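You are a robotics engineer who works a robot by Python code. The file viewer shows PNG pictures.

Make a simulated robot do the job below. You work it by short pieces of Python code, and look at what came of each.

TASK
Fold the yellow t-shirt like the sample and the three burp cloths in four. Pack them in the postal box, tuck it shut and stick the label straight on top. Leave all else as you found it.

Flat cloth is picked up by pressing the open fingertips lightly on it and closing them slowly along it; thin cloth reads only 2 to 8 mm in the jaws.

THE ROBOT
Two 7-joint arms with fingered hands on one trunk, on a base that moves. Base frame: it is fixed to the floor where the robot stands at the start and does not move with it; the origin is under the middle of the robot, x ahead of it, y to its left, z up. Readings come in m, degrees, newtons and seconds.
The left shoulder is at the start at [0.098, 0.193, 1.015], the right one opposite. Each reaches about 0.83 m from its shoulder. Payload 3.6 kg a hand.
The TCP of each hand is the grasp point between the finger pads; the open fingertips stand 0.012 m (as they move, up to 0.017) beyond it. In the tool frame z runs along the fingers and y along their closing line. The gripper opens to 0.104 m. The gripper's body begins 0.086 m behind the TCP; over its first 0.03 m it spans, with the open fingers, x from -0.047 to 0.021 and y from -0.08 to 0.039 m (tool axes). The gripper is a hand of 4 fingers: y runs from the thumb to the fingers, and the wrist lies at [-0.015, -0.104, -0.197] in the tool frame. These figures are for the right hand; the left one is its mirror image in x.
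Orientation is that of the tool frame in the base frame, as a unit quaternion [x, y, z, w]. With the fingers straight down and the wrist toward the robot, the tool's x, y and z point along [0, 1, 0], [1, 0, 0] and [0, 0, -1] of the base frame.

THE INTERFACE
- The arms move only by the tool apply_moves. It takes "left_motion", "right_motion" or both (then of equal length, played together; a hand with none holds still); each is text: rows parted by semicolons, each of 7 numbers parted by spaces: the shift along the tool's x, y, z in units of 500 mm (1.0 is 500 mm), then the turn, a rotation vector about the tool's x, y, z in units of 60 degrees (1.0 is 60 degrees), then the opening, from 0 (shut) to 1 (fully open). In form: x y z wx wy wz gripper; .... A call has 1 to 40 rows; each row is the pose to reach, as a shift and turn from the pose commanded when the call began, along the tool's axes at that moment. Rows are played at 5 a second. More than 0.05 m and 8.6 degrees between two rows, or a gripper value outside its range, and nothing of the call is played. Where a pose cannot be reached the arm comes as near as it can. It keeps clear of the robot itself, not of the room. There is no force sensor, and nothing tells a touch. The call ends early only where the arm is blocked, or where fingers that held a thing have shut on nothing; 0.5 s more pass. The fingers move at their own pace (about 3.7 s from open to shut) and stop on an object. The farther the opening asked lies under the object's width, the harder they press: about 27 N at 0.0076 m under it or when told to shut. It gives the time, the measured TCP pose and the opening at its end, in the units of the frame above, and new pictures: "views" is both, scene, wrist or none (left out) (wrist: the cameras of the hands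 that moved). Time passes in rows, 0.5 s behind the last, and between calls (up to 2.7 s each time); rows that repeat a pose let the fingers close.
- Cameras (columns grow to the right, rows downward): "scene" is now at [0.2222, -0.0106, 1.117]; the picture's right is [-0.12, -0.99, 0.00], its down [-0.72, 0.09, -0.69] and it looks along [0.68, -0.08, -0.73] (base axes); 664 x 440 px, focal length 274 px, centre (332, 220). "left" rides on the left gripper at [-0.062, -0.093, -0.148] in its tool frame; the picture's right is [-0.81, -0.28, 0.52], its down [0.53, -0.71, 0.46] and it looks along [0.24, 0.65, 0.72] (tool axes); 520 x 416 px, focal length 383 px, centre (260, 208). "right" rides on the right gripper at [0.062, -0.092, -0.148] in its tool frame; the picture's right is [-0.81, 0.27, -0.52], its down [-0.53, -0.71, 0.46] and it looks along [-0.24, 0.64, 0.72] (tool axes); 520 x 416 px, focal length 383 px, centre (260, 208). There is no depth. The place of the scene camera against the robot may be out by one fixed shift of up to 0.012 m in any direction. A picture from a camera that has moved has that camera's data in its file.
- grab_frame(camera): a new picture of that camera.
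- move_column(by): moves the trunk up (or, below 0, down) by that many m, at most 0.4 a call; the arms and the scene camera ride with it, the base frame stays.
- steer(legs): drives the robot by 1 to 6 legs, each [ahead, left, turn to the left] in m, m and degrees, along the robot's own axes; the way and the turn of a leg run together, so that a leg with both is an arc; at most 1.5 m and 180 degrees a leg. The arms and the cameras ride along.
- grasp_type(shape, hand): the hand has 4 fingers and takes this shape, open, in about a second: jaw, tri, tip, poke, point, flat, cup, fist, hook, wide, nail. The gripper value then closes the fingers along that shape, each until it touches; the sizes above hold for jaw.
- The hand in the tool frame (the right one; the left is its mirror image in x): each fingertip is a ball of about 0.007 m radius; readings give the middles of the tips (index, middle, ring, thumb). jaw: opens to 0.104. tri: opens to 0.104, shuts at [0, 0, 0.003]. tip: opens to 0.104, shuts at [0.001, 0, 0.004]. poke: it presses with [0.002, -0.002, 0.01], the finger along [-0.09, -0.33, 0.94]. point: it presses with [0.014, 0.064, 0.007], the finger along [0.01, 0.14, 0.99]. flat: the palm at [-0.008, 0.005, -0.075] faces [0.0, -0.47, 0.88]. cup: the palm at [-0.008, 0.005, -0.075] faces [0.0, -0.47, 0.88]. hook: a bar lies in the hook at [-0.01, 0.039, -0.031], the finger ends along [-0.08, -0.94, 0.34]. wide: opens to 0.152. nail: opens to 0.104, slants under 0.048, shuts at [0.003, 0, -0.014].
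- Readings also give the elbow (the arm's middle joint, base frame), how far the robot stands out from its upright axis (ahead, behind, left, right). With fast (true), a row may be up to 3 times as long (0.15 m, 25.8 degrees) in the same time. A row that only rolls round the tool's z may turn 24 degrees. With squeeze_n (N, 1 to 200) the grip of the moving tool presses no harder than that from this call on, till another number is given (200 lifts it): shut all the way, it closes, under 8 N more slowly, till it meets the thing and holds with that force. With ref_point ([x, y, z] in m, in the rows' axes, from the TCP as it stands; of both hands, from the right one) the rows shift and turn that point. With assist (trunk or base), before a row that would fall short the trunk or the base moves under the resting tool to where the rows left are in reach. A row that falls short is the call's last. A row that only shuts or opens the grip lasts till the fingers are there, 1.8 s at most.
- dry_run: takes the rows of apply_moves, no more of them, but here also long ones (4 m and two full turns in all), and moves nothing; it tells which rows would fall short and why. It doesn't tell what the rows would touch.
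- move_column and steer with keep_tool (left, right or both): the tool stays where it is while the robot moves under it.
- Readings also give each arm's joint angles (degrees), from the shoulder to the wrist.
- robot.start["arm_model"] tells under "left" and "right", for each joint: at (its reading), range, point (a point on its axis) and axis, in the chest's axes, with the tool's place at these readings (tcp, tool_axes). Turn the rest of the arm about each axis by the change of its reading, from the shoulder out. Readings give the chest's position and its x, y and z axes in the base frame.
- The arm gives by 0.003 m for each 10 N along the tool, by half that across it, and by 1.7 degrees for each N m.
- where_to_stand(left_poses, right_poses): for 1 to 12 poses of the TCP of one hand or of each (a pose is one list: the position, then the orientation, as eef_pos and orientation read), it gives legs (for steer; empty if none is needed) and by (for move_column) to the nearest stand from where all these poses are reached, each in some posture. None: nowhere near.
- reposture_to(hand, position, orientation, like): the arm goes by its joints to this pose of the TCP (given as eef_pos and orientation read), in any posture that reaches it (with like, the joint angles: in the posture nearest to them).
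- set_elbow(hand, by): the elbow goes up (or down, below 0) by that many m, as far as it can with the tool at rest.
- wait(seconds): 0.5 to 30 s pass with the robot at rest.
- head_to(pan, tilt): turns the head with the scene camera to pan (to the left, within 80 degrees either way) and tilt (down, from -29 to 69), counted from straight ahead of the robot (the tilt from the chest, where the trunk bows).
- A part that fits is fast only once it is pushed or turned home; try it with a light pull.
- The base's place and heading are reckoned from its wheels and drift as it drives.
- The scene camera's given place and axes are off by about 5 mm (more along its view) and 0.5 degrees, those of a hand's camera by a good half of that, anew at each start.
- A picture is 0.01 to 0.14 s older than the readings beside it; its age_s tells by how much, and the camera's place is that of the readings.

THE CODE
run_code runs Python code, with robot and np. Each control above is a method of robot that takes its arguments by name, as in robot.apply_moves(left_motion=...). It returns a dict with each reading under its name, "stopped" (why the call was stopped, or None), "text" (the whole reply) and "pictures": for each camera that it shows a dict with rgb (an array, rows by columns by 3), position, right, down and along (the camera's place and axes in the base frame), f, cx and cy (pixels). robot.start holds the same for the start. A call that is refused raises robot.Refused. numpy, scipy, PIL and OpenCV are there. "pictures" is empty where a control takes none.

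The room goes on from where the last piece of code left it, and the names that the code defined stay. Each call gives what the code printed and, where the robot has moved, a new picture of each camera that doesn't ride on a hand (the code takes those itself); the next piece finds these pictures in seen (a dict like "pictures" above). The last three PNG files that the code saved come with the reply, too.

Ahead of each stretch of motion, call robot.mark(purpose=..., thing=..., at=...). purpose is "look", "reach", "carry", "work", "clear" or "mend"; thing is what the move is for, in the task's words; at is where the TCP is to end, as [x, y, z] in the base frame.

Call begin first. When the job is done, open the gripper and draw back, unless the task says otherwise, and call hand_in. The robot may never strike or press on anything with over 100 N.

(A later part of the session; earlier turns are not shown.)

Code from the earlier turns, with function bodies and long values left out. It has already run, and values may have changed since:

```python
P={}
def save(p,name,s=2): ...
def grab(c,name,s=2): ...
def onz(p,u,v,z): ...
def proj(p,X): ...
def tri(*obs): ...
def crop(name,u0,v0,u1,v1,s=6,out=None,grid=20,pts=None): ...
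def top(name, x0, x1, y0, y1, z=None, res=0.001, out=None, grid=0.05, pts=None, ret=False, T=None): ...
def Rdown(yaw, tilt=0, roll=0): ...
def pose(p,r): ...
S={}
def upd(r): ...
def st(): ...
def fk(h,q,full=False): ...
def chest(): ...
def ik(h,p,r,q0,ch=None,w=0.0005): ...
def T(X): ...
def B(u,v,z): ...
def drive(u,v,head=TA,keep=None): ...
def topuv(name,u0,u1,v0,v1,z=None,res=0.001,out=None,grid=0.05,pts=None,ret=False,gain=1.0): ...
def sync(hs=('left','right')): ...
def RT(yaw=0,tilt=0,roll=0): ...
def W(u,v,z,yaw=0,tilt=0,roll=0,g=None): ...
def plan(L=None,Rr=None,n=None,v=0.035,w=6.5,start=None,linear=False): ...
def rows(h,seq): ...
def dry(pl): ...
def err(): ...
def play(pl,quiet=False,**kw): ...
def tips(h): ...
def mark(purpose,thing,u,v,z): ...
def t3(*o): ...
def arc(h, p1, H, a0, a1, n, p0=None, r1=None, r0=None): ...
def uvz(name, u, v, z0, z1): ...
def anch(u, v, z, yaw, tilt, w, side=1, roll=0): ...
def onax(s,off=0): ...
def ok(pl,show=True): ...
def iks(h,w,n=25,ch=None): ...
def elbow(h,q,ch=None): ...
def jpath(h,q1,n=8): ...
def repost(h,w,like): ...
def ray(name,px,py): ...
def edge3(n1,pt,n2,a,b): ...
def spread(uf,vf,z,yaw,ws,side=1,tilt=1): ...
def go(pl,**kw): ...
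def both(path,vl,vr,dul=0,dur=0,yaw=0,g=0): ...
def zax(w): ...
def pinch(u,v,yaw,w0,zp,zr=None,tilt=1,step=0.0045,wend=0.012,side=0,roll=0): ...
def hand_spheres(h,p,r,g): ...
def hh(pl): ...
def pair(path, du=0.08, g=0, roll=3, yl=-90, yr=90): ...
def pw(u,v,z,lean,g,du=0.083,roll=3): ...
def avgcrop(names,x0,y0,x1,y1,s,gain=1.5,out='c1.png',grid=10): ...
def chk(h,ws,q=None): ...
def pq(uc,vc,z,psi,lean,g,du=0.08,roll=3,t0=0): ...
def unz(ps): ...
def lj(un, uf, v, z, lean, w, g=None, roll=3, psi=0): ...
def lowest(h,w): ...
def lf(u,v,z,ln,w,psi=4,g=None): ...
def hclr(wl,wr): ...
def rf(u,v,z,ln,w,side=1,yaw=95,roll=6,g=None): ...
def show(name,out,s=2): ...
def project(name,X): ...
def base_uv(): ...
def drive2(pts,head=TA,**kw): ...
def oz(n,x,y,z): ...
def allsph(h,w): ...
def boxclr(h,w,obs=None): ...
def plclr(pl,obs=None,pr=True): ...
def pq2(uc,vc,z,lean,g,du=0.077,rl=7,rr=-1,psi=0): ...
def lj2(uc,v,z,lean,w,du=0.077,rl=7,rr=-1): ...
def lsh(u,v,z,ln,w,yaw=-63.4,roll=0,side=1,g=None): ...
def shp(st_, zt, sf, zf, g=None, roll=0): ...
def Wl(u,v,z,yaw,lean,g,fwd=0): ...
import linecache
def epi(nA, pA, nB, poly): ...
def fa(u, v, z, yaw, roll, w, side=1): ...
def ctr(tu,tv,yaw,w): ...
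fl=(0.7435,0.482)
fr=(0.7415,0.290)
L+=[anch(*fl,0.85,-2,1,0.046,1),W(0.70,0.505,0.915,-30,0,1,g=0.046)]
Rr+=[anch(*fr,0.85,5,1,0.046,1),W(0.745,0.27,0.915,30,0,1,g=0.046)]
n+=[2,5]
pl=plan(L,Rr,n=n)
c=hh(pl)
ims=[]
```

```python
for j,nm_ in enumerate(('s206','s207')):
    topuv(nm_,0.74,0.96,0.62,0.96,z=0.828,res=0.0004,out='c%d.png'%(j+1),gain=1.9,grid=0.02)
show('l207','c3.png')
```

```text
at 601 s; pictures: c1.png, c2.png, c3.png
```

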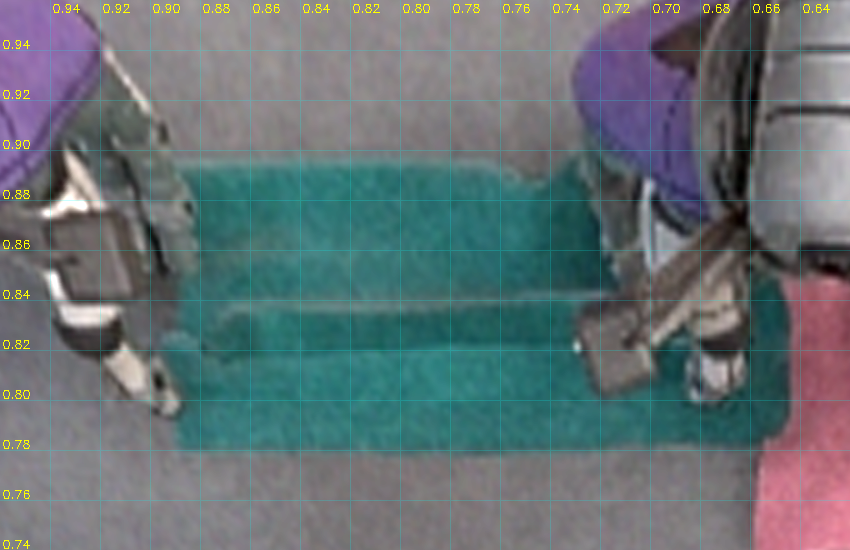

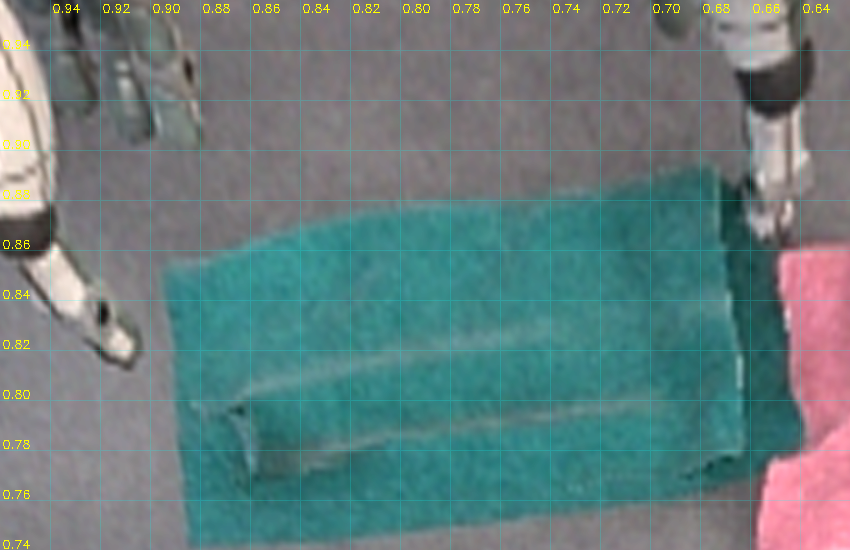

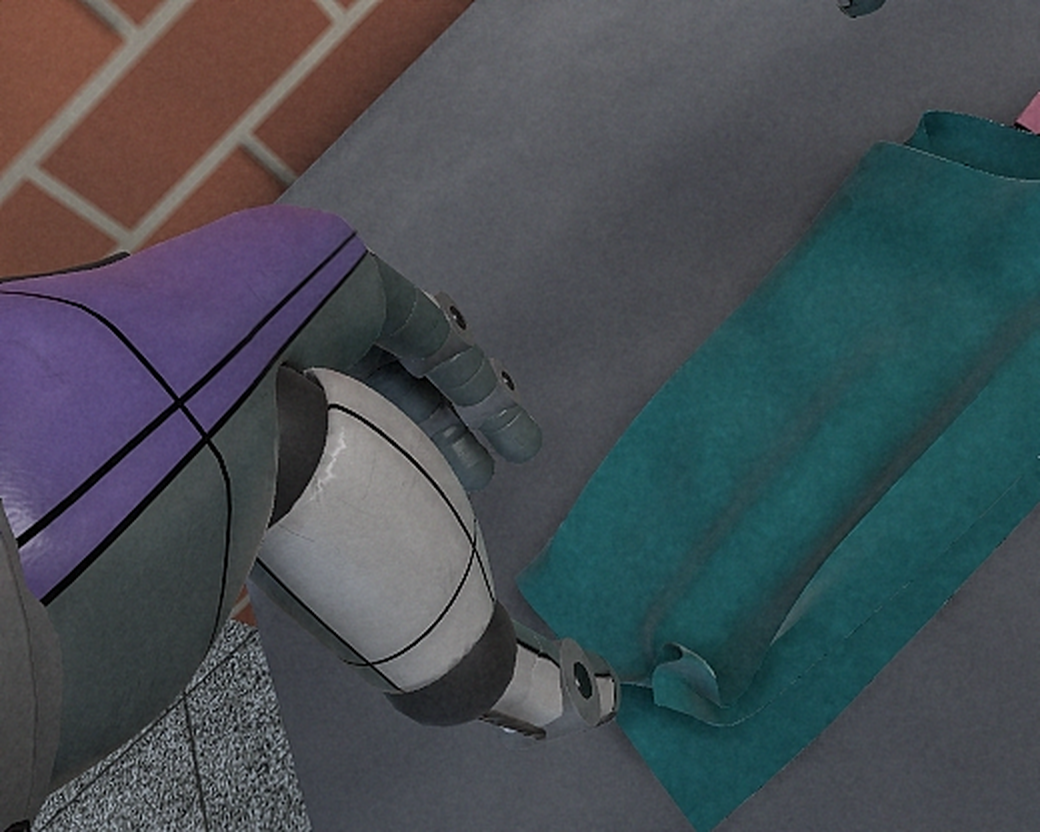

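```python
def tipsw(h,w):
    m=1 if h=='right' else -1; g=w[2]*0.104; f=g/0.104
    loc=[(0.006,g/2+0.007,0.004-0.001*f),(-0.011,g/2+0.007,0.004),(-0.0275,g/2+0.008,0.0),(0,-g/2-0.008,0.003-0.001*f)]
    return np.round([T(w[0]+w[1].apply([m*x,y,z])) for x,y,z in loc],4)
wA=W(0.729,0.335,0.8292,83,0.8,2,g=0.08)
wB=W(0.668,0.342,0.8325,-94,0,9,g=0.08)
wC=W(0.638,0.345,0.8325,-103,0,9,g=0.08)
print(tipsw('right',wA));print(tipsw('left',wB));print(tipsw('left',wC))
print(hclr(wB,wA),hclr(W(0.668,0.342,0.86,-94,0,9,g=0.08),W(0.729,0.335,0.86,83,0.8,2,g=0.08)))
chk('left',[wB,wC]);chk('right',[wA])
```

```text
[[0.7287 0.3824 0.8268]
 [0.7455 0.3804 0.8255]
 [0.7621 0.3793 0.8289]
 [0.7231 0.2874 0.8263]]
[[0.6593 0.2955 0.8284]
 [0.6762 0.2943 0.8303]
 [0.6917 0.2922 0.8368]
 [0.6717 0.3899 0.8303]]
[[0.6221 0.3004 0.8284]
 [0.6386 0.2966 0.8303]
 [0.6537 0.2921 0.8368]
 [0.6491 0.3917 0.8303]]
(0.007, [0.69, 0.276, 0.877, 0.01], [0.722, 0.278, 0.886, 0.016]) (0.007, [0.69, 0.276, 0.905, 0.01], [0.721, 0.278, 0.903, 0.014])
left [0.668 0.342 0.832] [ 73.  14. -58.  76.  69. -65. -53.] 0.0
left [0.638 0.345 0.832] [ 72.  16. -59.  81.  73. -68. -59.] 0.0
right [0.729 0.335 0.829] [ 88.  23. -75.  54. 104. -61. -66.] 0.0
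at 601 s; pictures: none, as the robot has not moved
```

```python
def A_(z): return W(0.731,0.335,z,83,1.0,3,g=0.08)
def B_(z,f=0): return W(0.668-0.032*f,0.342+0.003*f,z,-94-9*f,1,10,g=0.08)
L=[W(0.665,0.43,0.905,-65,0,6,g=0.066),B_(0.865),B_(0.845),B_(0.832),B_(0.832,1),B_(0.85,1),W(0.652,0.372,0.885,-97,1,5,g=0.06)]
Rr=[W(0.755,0.295,0.905,60,0,2,g=0.066),A_(0.865),A_(0.8292),A_(0.8292),A_(0.8292),A_(0.84),W(0.738,0.365,0.885,82,1,3,g=0.06)]
pl=plan(L,Rr,n=[5,5,3,2,5,1,4]); c=hh(pl); print(np.round(c,3))
if min(c)>0.008:
    mark('work','white burp cloth',0.636,0.345,0.832)
    go(pl)
    grab('left','l259',2); grab('scene','s259',0); grab('right','r259',2)
    crop('s259',265,110,420,210,7,out='c1.png',grid=10)
```

```text
[0.127 0.107 0.09  0.068 0.051 0.039 0.033 0.018 0.003 0.01  0.009 0.009
 0.009 0.009 0.01  0.015 0.025 0.036 0.046 0.049 0.049 0.047 0.042 0.036
 0.03 ]
at 601 s; pictures: none, as the robot has not moved
```

```python
L=[W(0.66,0.43,0.905,-67,0,6,g=0.066),W(0.660,0.345,0.868,-94,1,10,g=0.08),B_(0.845),B_(0.832),B_(0.832,1),B_(0.85,1),W(0.652,0.372,0.885,-97,1,5,g=0.06)]
Rr=[W(0.755,0.295,0.905,62,0,2,g=0.066),W(0.738,0.333,0.865,83,1.0,3,g=0.08),A_(0.8292),A_(0.8292),A_(0.8292),A_(0.84),W(0.738,0.365,0.885,82,1,3,g=0.06)]
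pl=plan(L,Rr,n=[6,5,3,2,5,1,4]); c=hh(pl); print(np.round(c,3))
if min(c)>0.008:
    mark('work','white burp cloth',0.636,0.345,0.832)
    go(pl)
    grab('left','l259',2); grab('scene','s259',0); grab('right','r259',2)
    crop('s259',265,110,420,210,7,out='c1.png',grid=10)
```

```text
[0.132 0.116 0.102 0.085 0.067 0.054 0.045 0.043 0.032 0.021 0.025 0.019
 0.012 0.009 0.009 0.01  0.015 0.025 0.036 0.046 0.049 0.049 0.047 0.042
 0.036 0.03 ]
["left joints allow a turn about the tool's z of: [90.0, -150.0]", "right joints allow a turn about the tool's z of: [70.0, -20.0]"]
rows 26 clock 606.9
left at [0.6524 0.3723 0.8851] off mm [0.4 0.3 0.1] deg 0.14 w 0.0587 jaw q [79.0, 21.6, -60.6, 83.4, 81.1, -69.7, -50.8]
right at [0.7381 0.3646 0.884 ] off mm [ 0.1 -0.4 -1. ] deg 0.28 w 0.0613 jaw q [95.1, 21.8, -79.0, 56.1, 106.6, -62.2, -57.7]
at 607 s; pictures: scene, l259.png, r259.png, c1.png
```

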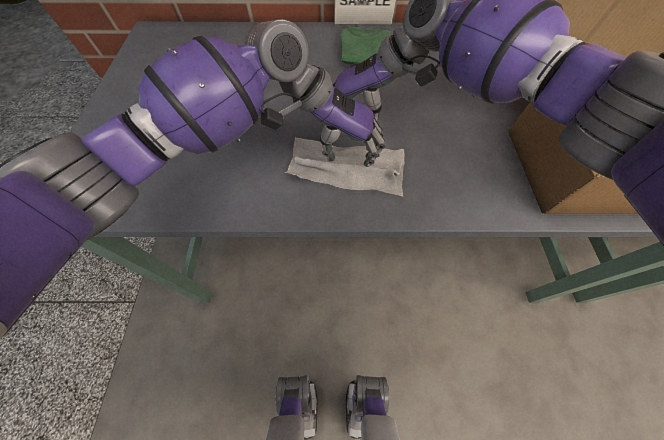

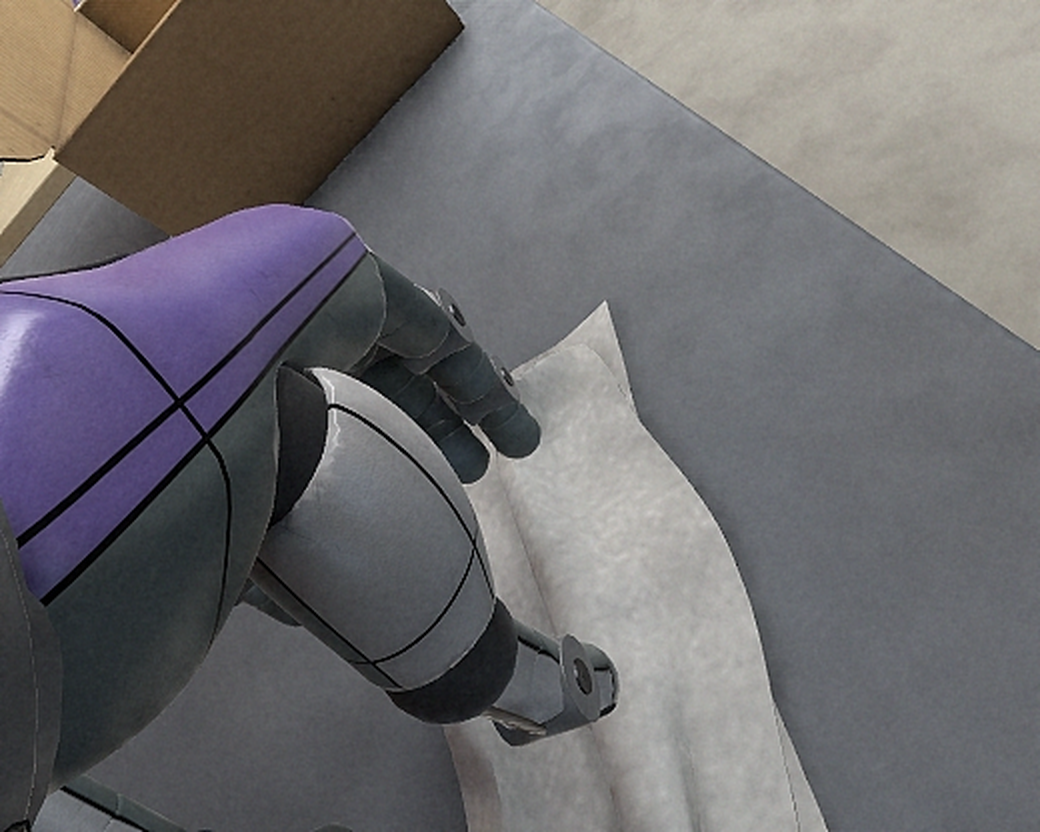

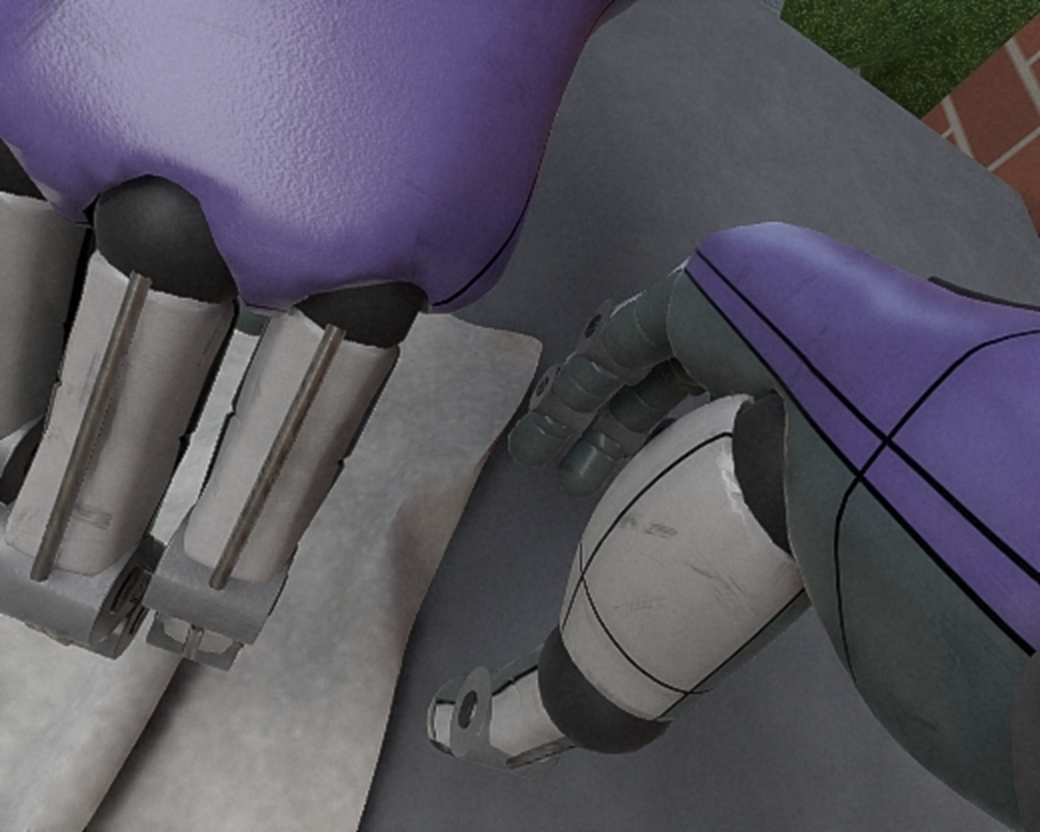

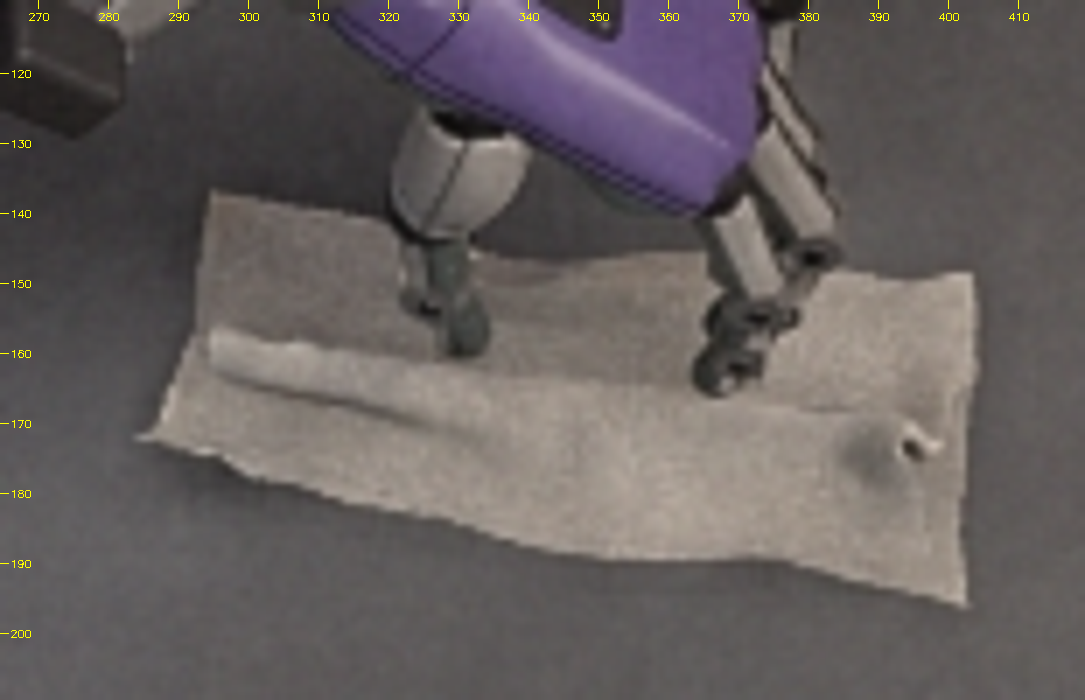

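```python
cs={'FL':(294.5,137),'FR':(403.5,148.5),'NL':(285,172),'NR':(402.7,196)}
Q={k:oz('s259',*p,0.828) for k,p in cs.items()}; print({k:np.round(v,4) for k,v in Q.items()})
print('c4',np.round(oz('l259',303,151,0.825),4),'c3',np.round(oz('l259',293,172,0.828),4),'FL',np.round(oz('r259',270,171,0.83),4))
print('far mid',(Q['FL']+Q['FR'])/2,'near mid',(Q['NL']+Q['NR'])/2)
for p in [(345,189),(340,188)]: print(np.round(oz('s259',*p,0.826),4))
for p in [(345,147),(350,146.5)]: print(np.round(oz('s259',*p,0.83),4))
for p in [(200,335),(185,400),(210,300)]: print('crease',np.round(oz('r259',*p,0.83),4))
for p in [(380,320),(368,280)]: print('hem',np.round(oz('l259',*p,0.826),4))
```

```text
{'FL': array([0.7686, 0.4887, 0.828 ]), 'FR': array([0.7332, 0.2403, 0.828 ]), 'NL': array([0.6673, 0.5027, 0.828 ]), 'NR': array([0.6058, 0.2577, 0.828 ])}
c4 [0.6014 0.2586 0.825 ] c3 [0.6167 0.2713 0.828 ] FL [0.7565 0.4929 0.83  ]
far mid [0.7509 0.3645 0.828 ] near mid [0.6365 0.3802 0.828 ]
[0.6246 0.3749 0.826 ]
[0.6271 0.3853 0.826 ]
[0.736  0.3725 0.83  ]
[0.7375 0.3611 0.83  ]
crease [0.733 0.351 0.83 ]
crease [0.7337 0.3178 0.83  ]
crease [0.7338 0.3723 0.83  ]
hem [0.6263 0.3963 0.826 ]
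hem [0.619  0.3744 0.826 ]
at 607 s; pictures: none, as the robot has not moved
```

```python
uc,vc,psi=0.678,0.372,-7; w0=0.046; zp=0.8302; du=0.077
ps=[pq(uc,vc,0.846,psi,0,w0,du=du,t0=1),pq(uc,vc,zp,psi,0,w0,du=du,t0=1)]; n=[4,2]
ws=list(np.arange(w0-0.0045,0.011,-0.0045))
for i,w in enumerate(ws): ps.append(pq(uc,vc,zp+0.002*(i+1)/len(ws),psi,0,w,du=du,t0=1)); n.append(1)
for i in range(4): ps.append(pq(uc,vc,0.8325,psi,0,0,du=du,t0=1)); n.append(1)
ps+=[pq(uc,vc,0.86,psi,0,0,du=du),pq(uc-0.002,vc-0.003,0.92,-4,0,0,du=du)]; n+=[2,3]
a,b=unz(ps)
pl=plan(a,b,n=n); c=hh(pl); print(np.round(c,3))
if min(c)>0.008:
    mark('reach','white burp cloth',uc,vc,zp)
    go(pl)
    grab('left','l260',2); grab('scene','s260',0); grab('right','r260',2)
    crop('s260',265,90,420,210,7,out='c1.png',grid=10)
```

```text
[0.027 0.024 0.021 0.02  0.02  0.02  0.02  0.02  0.02  0.02  0.02  0.02
 0.02  0.02  0.02  0.02  0.02  0.02  0.02  0.02  0.02  0.02 ]
["left joints allow a turn about the tool's z of: [80.0, -120.0]", "right joints allow a turn about the tool's z of: [80.0, -30.0]"]
rows 22 clock 613.2
left at [0.6379 0.3719 0.9201] off mm [0.3 0.2 0.1] deg 0.31 w 0.0096 jaw q [81.3, 23.1, -60.3, 89.9, 80.2, -72.7, -40.4]
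right at [0.7146 0.3654 0.9204] off mm [ 0.2 -1.   0.4] deg 0.29 w 0.0076 jaw q [98.5, 25.9, -80.5, 66.0, 107.3, -64.7, -53.8]
at 614 s; pictures: scene, l260.png, r260.png, c1.png
```

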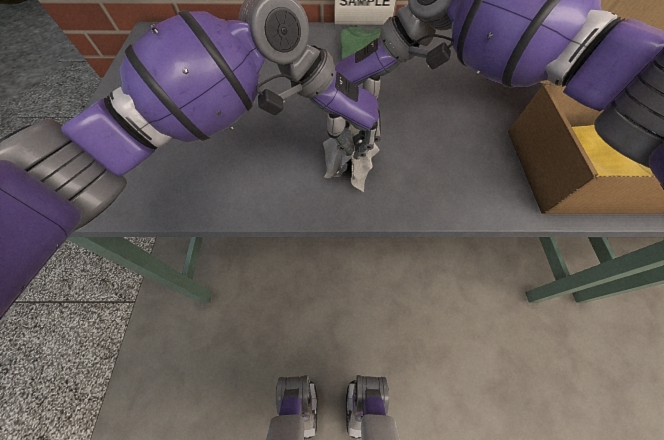

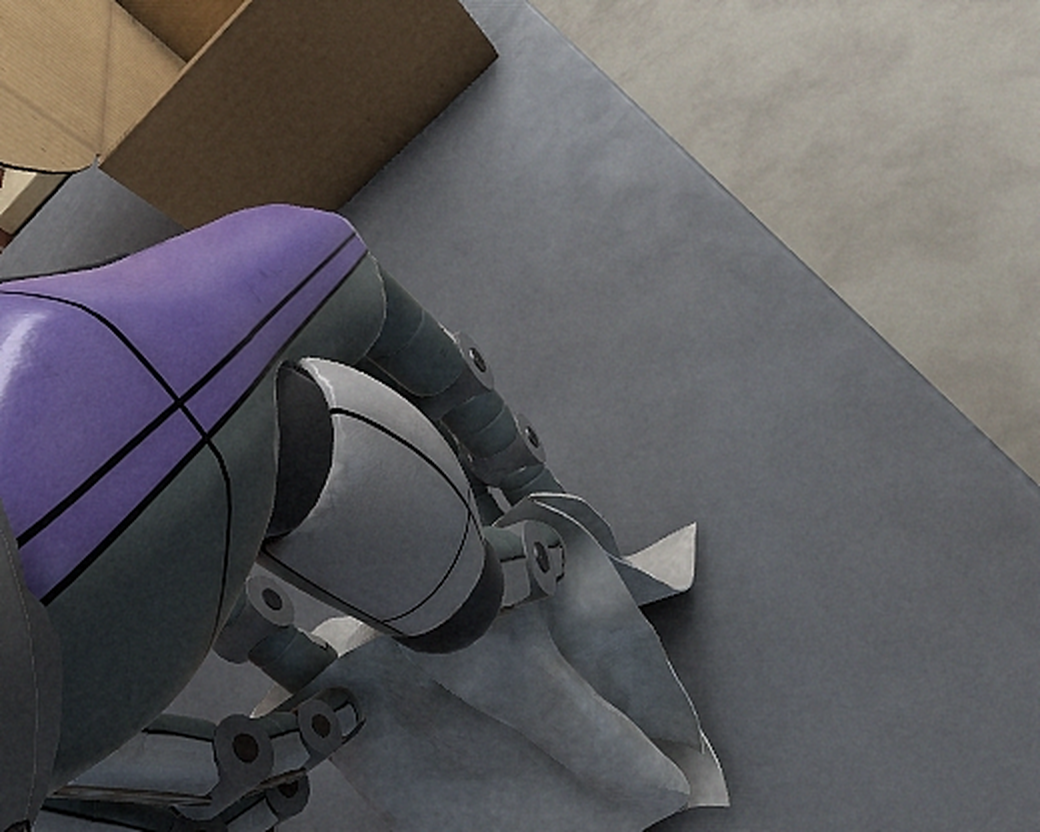

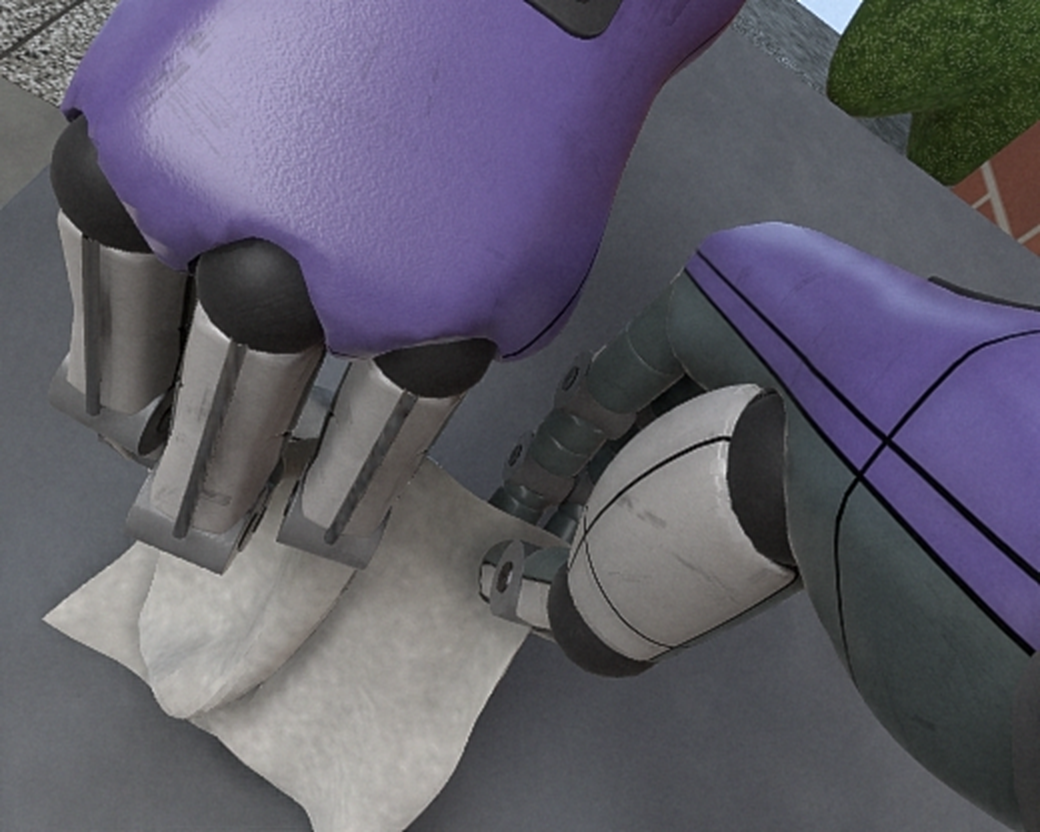

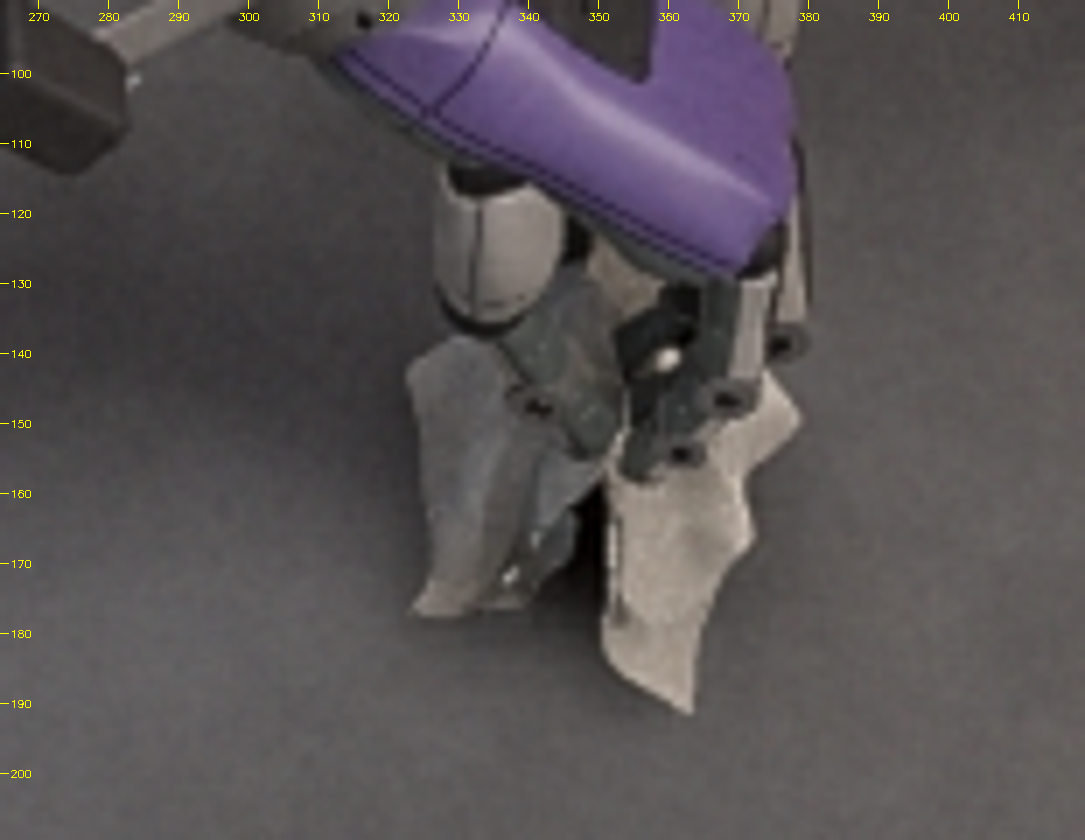

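```python
ps=[pq(0.64,0.378,1.0,-1,0,0,du=0.077),pq(0.585,0.40,1.095,0,0,0,du=0.077)]
a,b=unz(ps); chk('left',a); chk('right',b)
pl=plan(a,b,n=[3,4]); c=hh(pl); print(np.round(c,3))
if min(c)>0.008:
    mark('carry','white burp cloth',0.652,-0.14,1.095)
    go(pl)
    grab('left','l261',2); grab('scene','s261',2); grab('right','r261',2)
st()
```

```text
left [0.602 0.379 1.   ] [ 86.  27. -57. 104.  82. -79. -25.] 0.0
left [0.546 0.4   1.095] [ 94.  31. -51. 117.  91. -86. -11.] 0.0
right [0.678 0.377 1.   ] [105.  30. -79.  80. 108. -69. -44.] 0.0
right [0.624 0.4   1.095] [114.  33. -77.  93. 111. -72. -29.] 0.0
[0.02 0.02 0.02 0.02 0.02 0.02 0.02]
["left joints allow a turn about the tool's z of: [80.0, -160.0]", "right joints allow a turn about the tool's z of: [80.0, -120.0]"]
rows 7 clock 615.5
left at [0.5465 0.4004 1.0951] off mm [0.  0.4 0.1] deg 0.11 w 0.0096 jaw q [94.5, 31.2, -50.4, 117.3, 91.1, -86.1, -10.5]
right at [0.6233 0.3995 1.0948] off mm [-0.2 -0.5 -0.2] deg 0.25 w 0.0076 jaw q [114.3, 32.6, -76.0, 93.4, 110.9, -72.8, -28.6]
clock 615.5
stopped None
left_eef_pos [0.4912, 0.4666, 1.0951]
left_orientation [0.998, 0.064, 0.027, -0.002]
left_width 0.0096
left_joint angles [94.5, 31.2, -50.4, 117.3, 91.1, -86.1, -10.5]
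left_elbow [0.38, 0.792, 1.137]
right_eef_pos [0.5675, 0.4755, 1.0948]
right_orientation [-0.064, 0.998, -0.002, -0.024]
right_width 0.0076
right_joint angles [114.3, 32.6, -76.0, 93.4, 110.9, -72.8, -28.6]
right_elbow [0.475, 0.127, 1.2209]
robot x, y, heading [0.0981, 0.4168, 7.2]
chest position [0.1382, 0.4235, 1.2208]
trunk travel left (down, up) [-0.443, 0.093]
stands out [0.55, 0.26, 0.41, 0.41]
at 617 s; pictures: scene, l261.png, s261.png, r261.png
```

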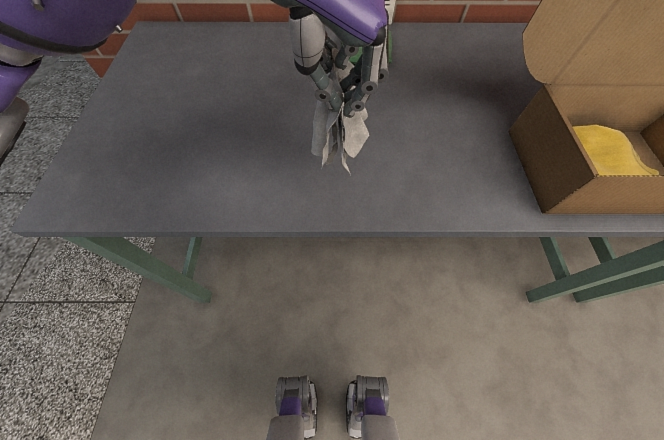

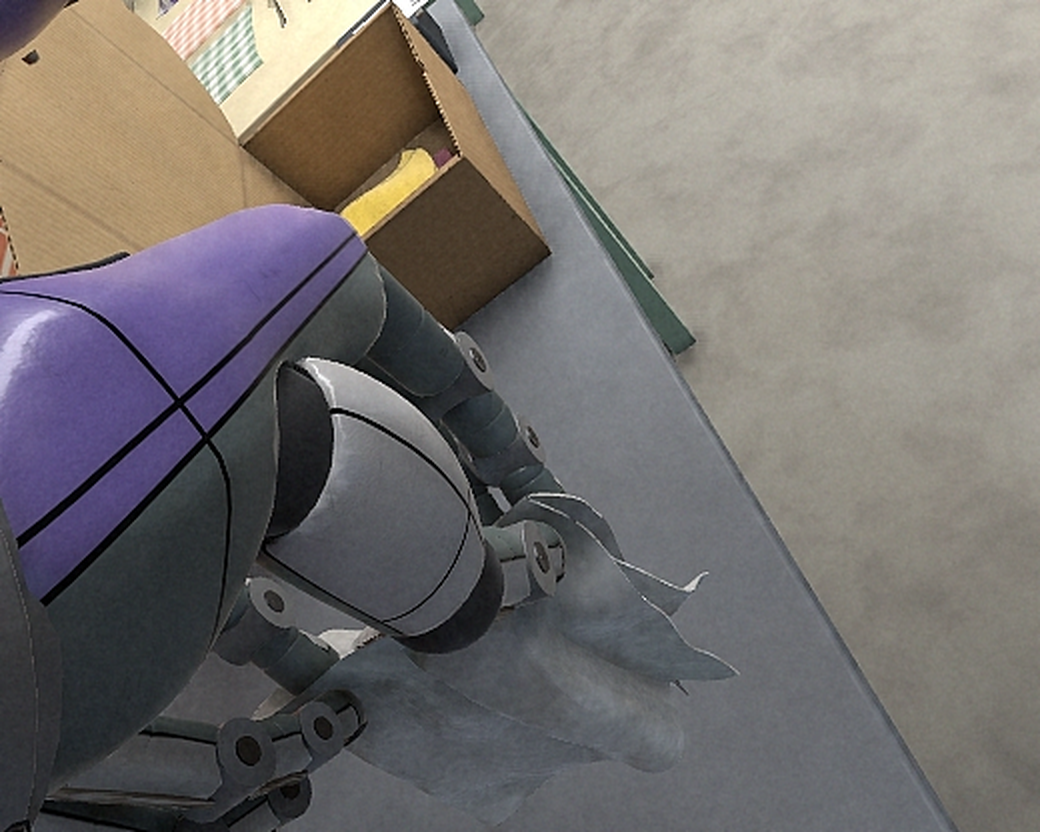

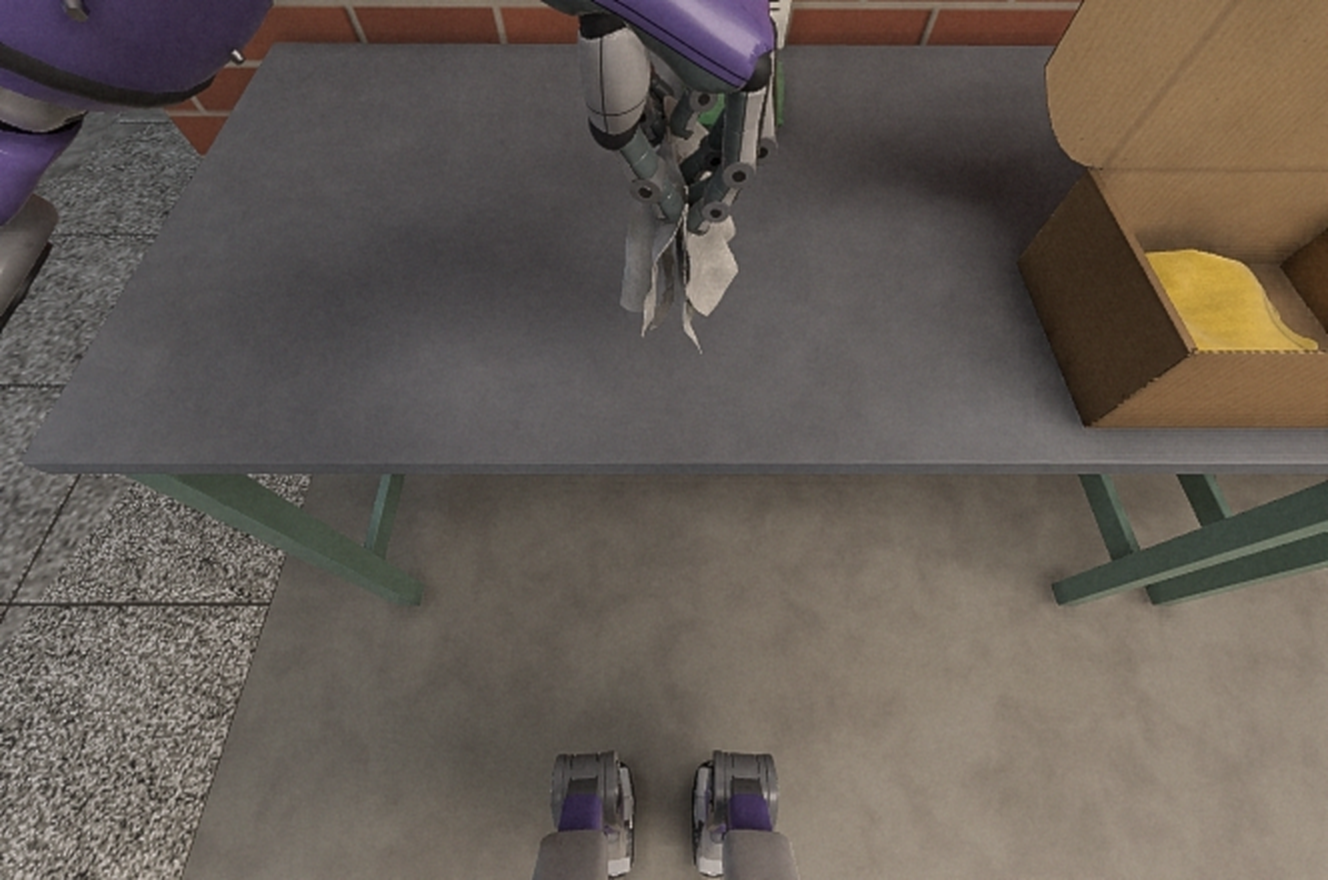

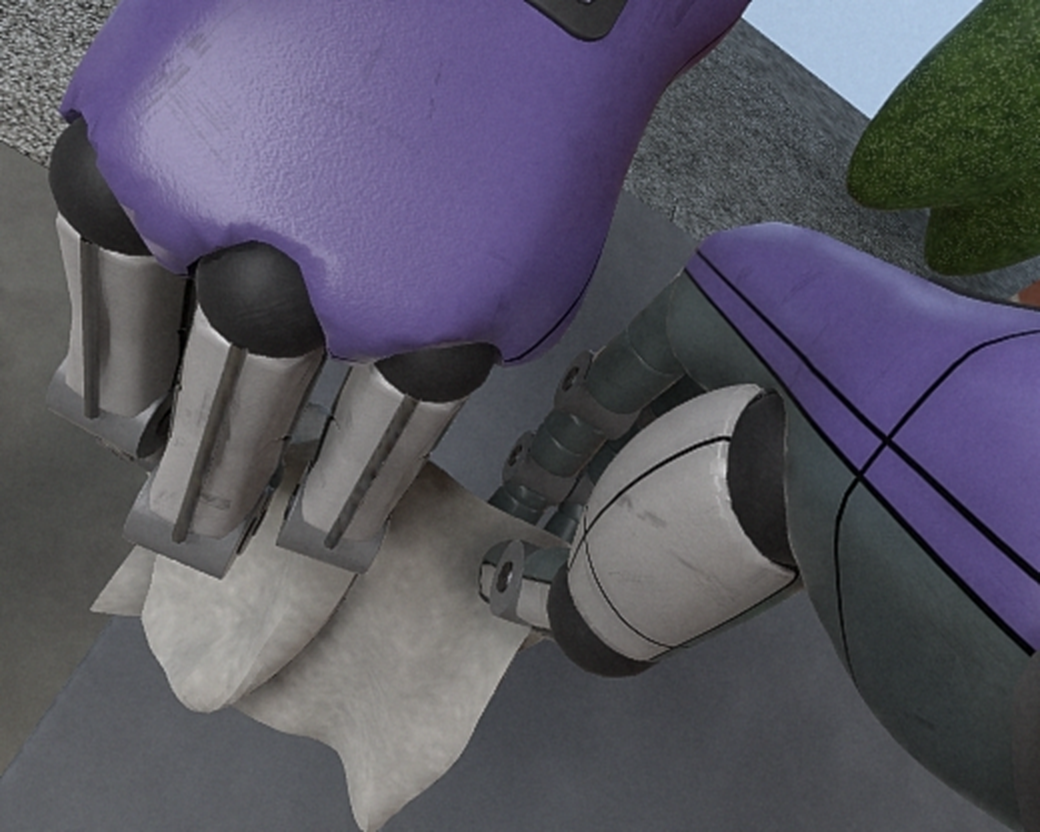

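```python
r=drive2([(0.212,-0.15)])
print(T(np.array(S['left_eef_pos'])),T(np.array(S['right_eef_pos'])),S['stands out'])
grab('left','l262',2); grab('scene','s262',2); grab('right','r262',2)
```

```text
[[0.06269613241194942, -0.5508479792186388, 0.09999999999999964]] None [ 0.2135 -0.1357  7.6   ]
[ 0.6098 -0.1374  1.0947] [ 0.6868 -0.1376  1.0945] [0.55, 0.26, 0.41, 0.41]
at 623 s; pictures: scene, l262.png, s262.png, r262.png
```

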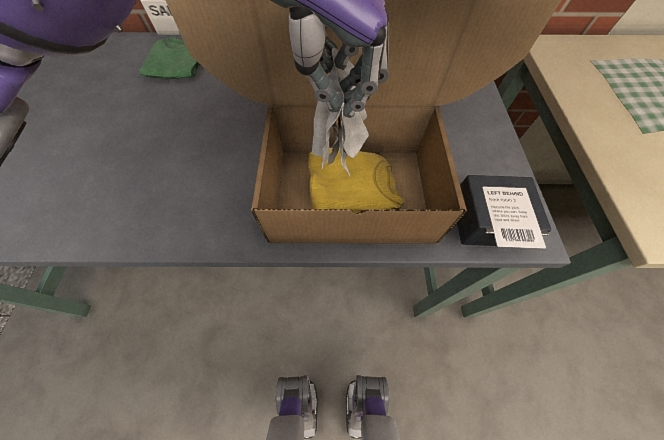

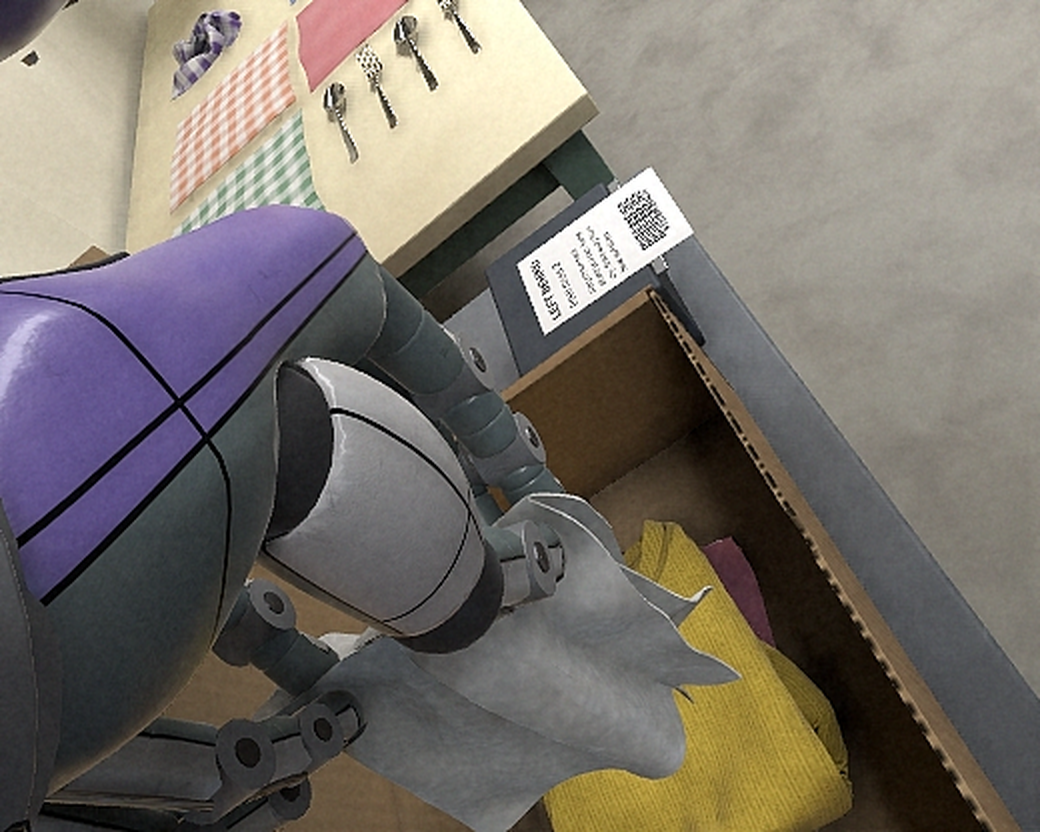

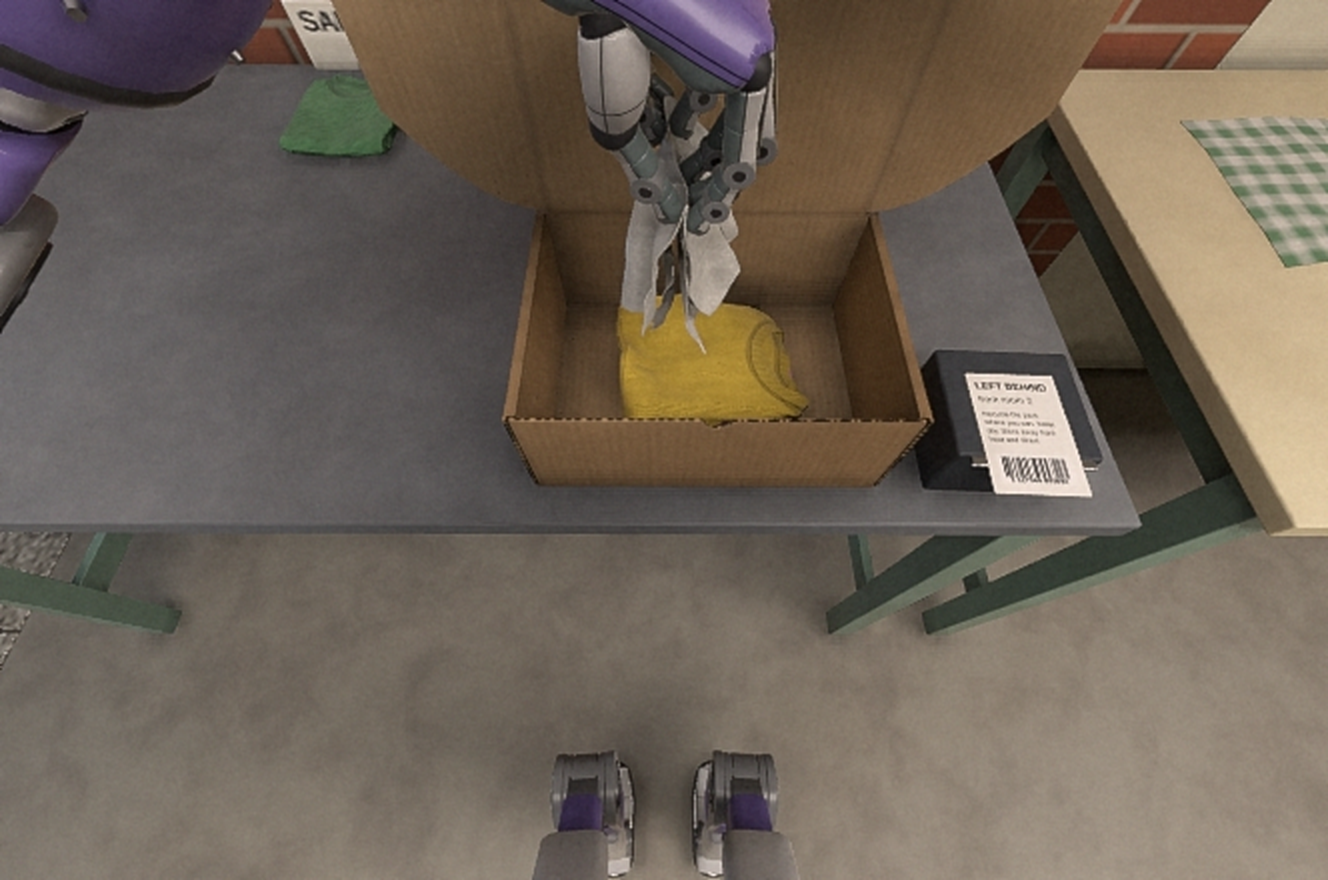

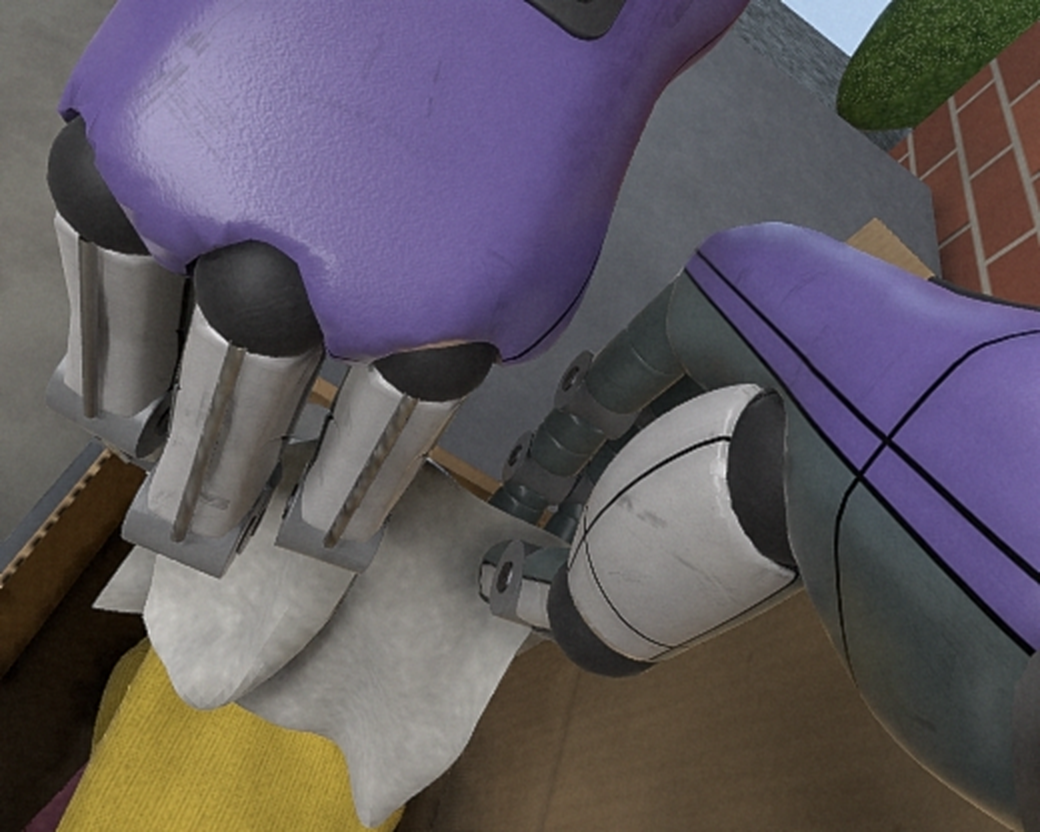

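```python
for nm_,p in (('FL',(252,208.5)),('FR',(465.8,210)),('BL',(269.5,106)),('BR',(438.5,107))): print(nm_,np.round(oz('s262',*p,0.945),4))
for nm_,p in (('foot L',(269,242)),('foot R',(438,243))): print(nm_,np.round(oz('s262',*p,0.823),4))
print('FR',t3(('s262',465.8,210),('l262',325,143.5)))
print('FL',t3(('s262',252,208.5),('r262',51,219)))
print('c4',t3(('s262',352,176),('l262',354,293)),t3(('s262',352,176),('r262',46,303)))
print('c1',t3(('s262',321,168),('l262',369,338)))
print('far right end',np.round(oz('r262',184,412,0.98),3))
crop('s262',295,90,415,215,8,out='c1.png',grid=10)
```

```text
FL [ 0.5705 -0.0155  0.945 ]
FR [ 0.5683 -0.3347  0.945 ]
BL [ 0.7931 -0.0176  0.945 ]
BR [ 0.7909 -0.3342  0.945 ]
foot L [ 0.5688 -0.0163  0.823 ]
foot R [ 0.5672 -0.3347  0.823 ]
FR (array([ 0.561 , -0.3274,  0.9546]), [0.002, 0.002])
FL (array([ 0.5614, -0.0489,  0.9389]), [0.0341, 0.0341])
c4 (array([ 0.5978, -0.161 ,  0.9854]), [0.0031, 0.0031]) (array([ 0.5996, -0.1607,  0.9883]), [0.0028, 0.0028])
c1 (array([ 0.5955, -0.1198,  1.0083]), [0.0009, 0.0009])
far right end [ 0.708 -0.179  0.98 ]
at 623 s; pictures: c1.png
```

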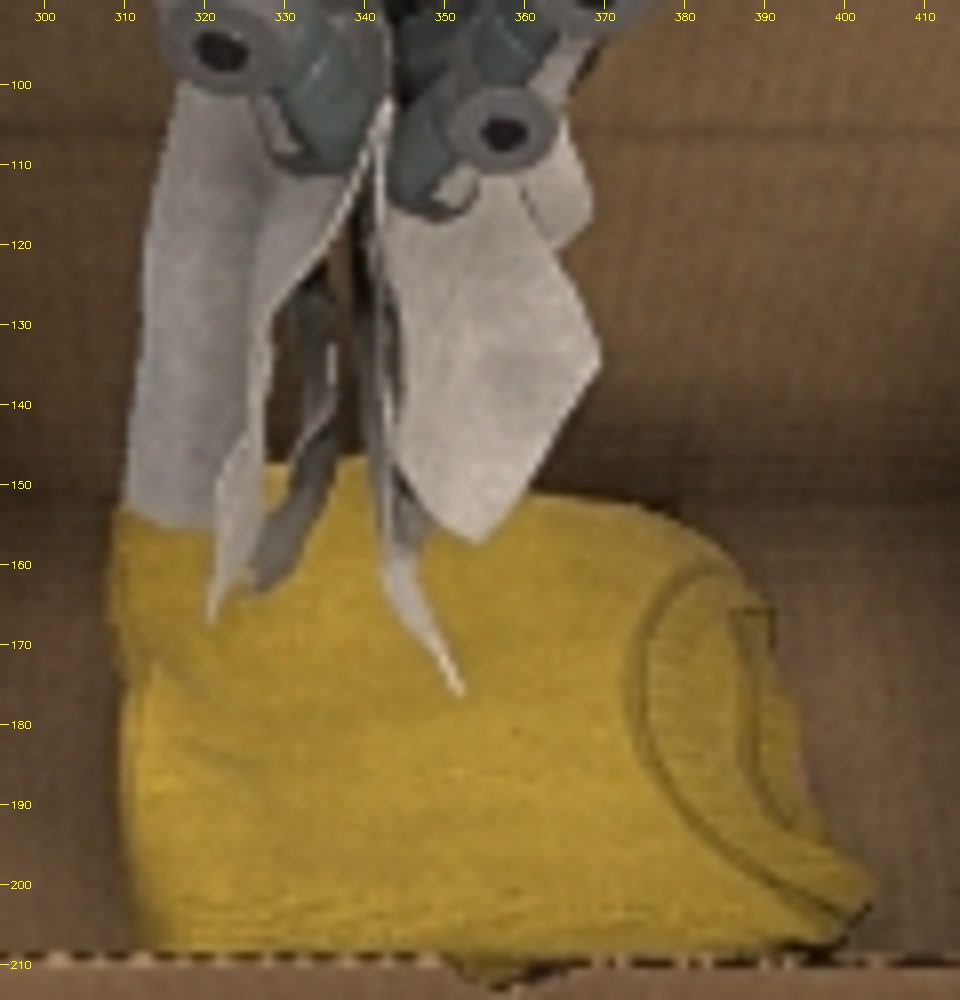

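```python
uc=0.670
ps=[pq2(uc-0.008,-0.088,1.035,0,0),pq2(uc,-0.082,0.998,0,0),pq2(uc,-0.102,0.980,2,0),pq2(uc,-0.137,0.965,5,0),pq2(uc,-0.172,0.938,9,0),pq2(uc,-0.202,0.911,12,0),pq2(uc,-0.220,0.897,13,0)]
a,b=unz(ps)
pl=plan(a,b,n=[3,2,2,2,3,3,2]); c=hh(pl); m=plclr(pl); print(min(c))
if min(c)>0.008 and m>0.008:
    mark('carry','white burp cloth',uc,-0.22,0.897)
    go(pl)
    grab('left','l263',2); grab('scene','s263',0); grab('right','r263',2)
    crop('s263',270,90,470,230,6,out='c1.png',grid=10)
```

```text
{('left', 'front'): (0.036, 16), ('right', 'right'): (0.026, 16), ('right', 'back'): (0.036, 16), ('right', 'lid'): (0.013, 13), ('right', 'flaps'): (0.013, 16)}
0.019414577038560546
["left joints allow a turn about the tool's z of: [80.0, -90.0]", "right joints allow a turn about the tool's z of: [30.0, -130.0]"]
rows 17 clock 627.1
left at [ 0.6315 -0.2197  0.8967] off mm [-0.   0.3 -0.3] deg 0.11 w 0.0096 jaw q [80.9, 14.1, -70.4, 101.2, 59.4, -80.0, -15.6]
right at [ 0.7078 -0.2198  0.8966] off mm [-0.7  0.2 -0.4] deg 0.09 w 0.0076 jaw q [84.1, 45.4, -72.7, 87.9, 113.7, -55.7, -65.9]
at 627 s; pictures: scene, l263.png, r263.png, c1.png
```

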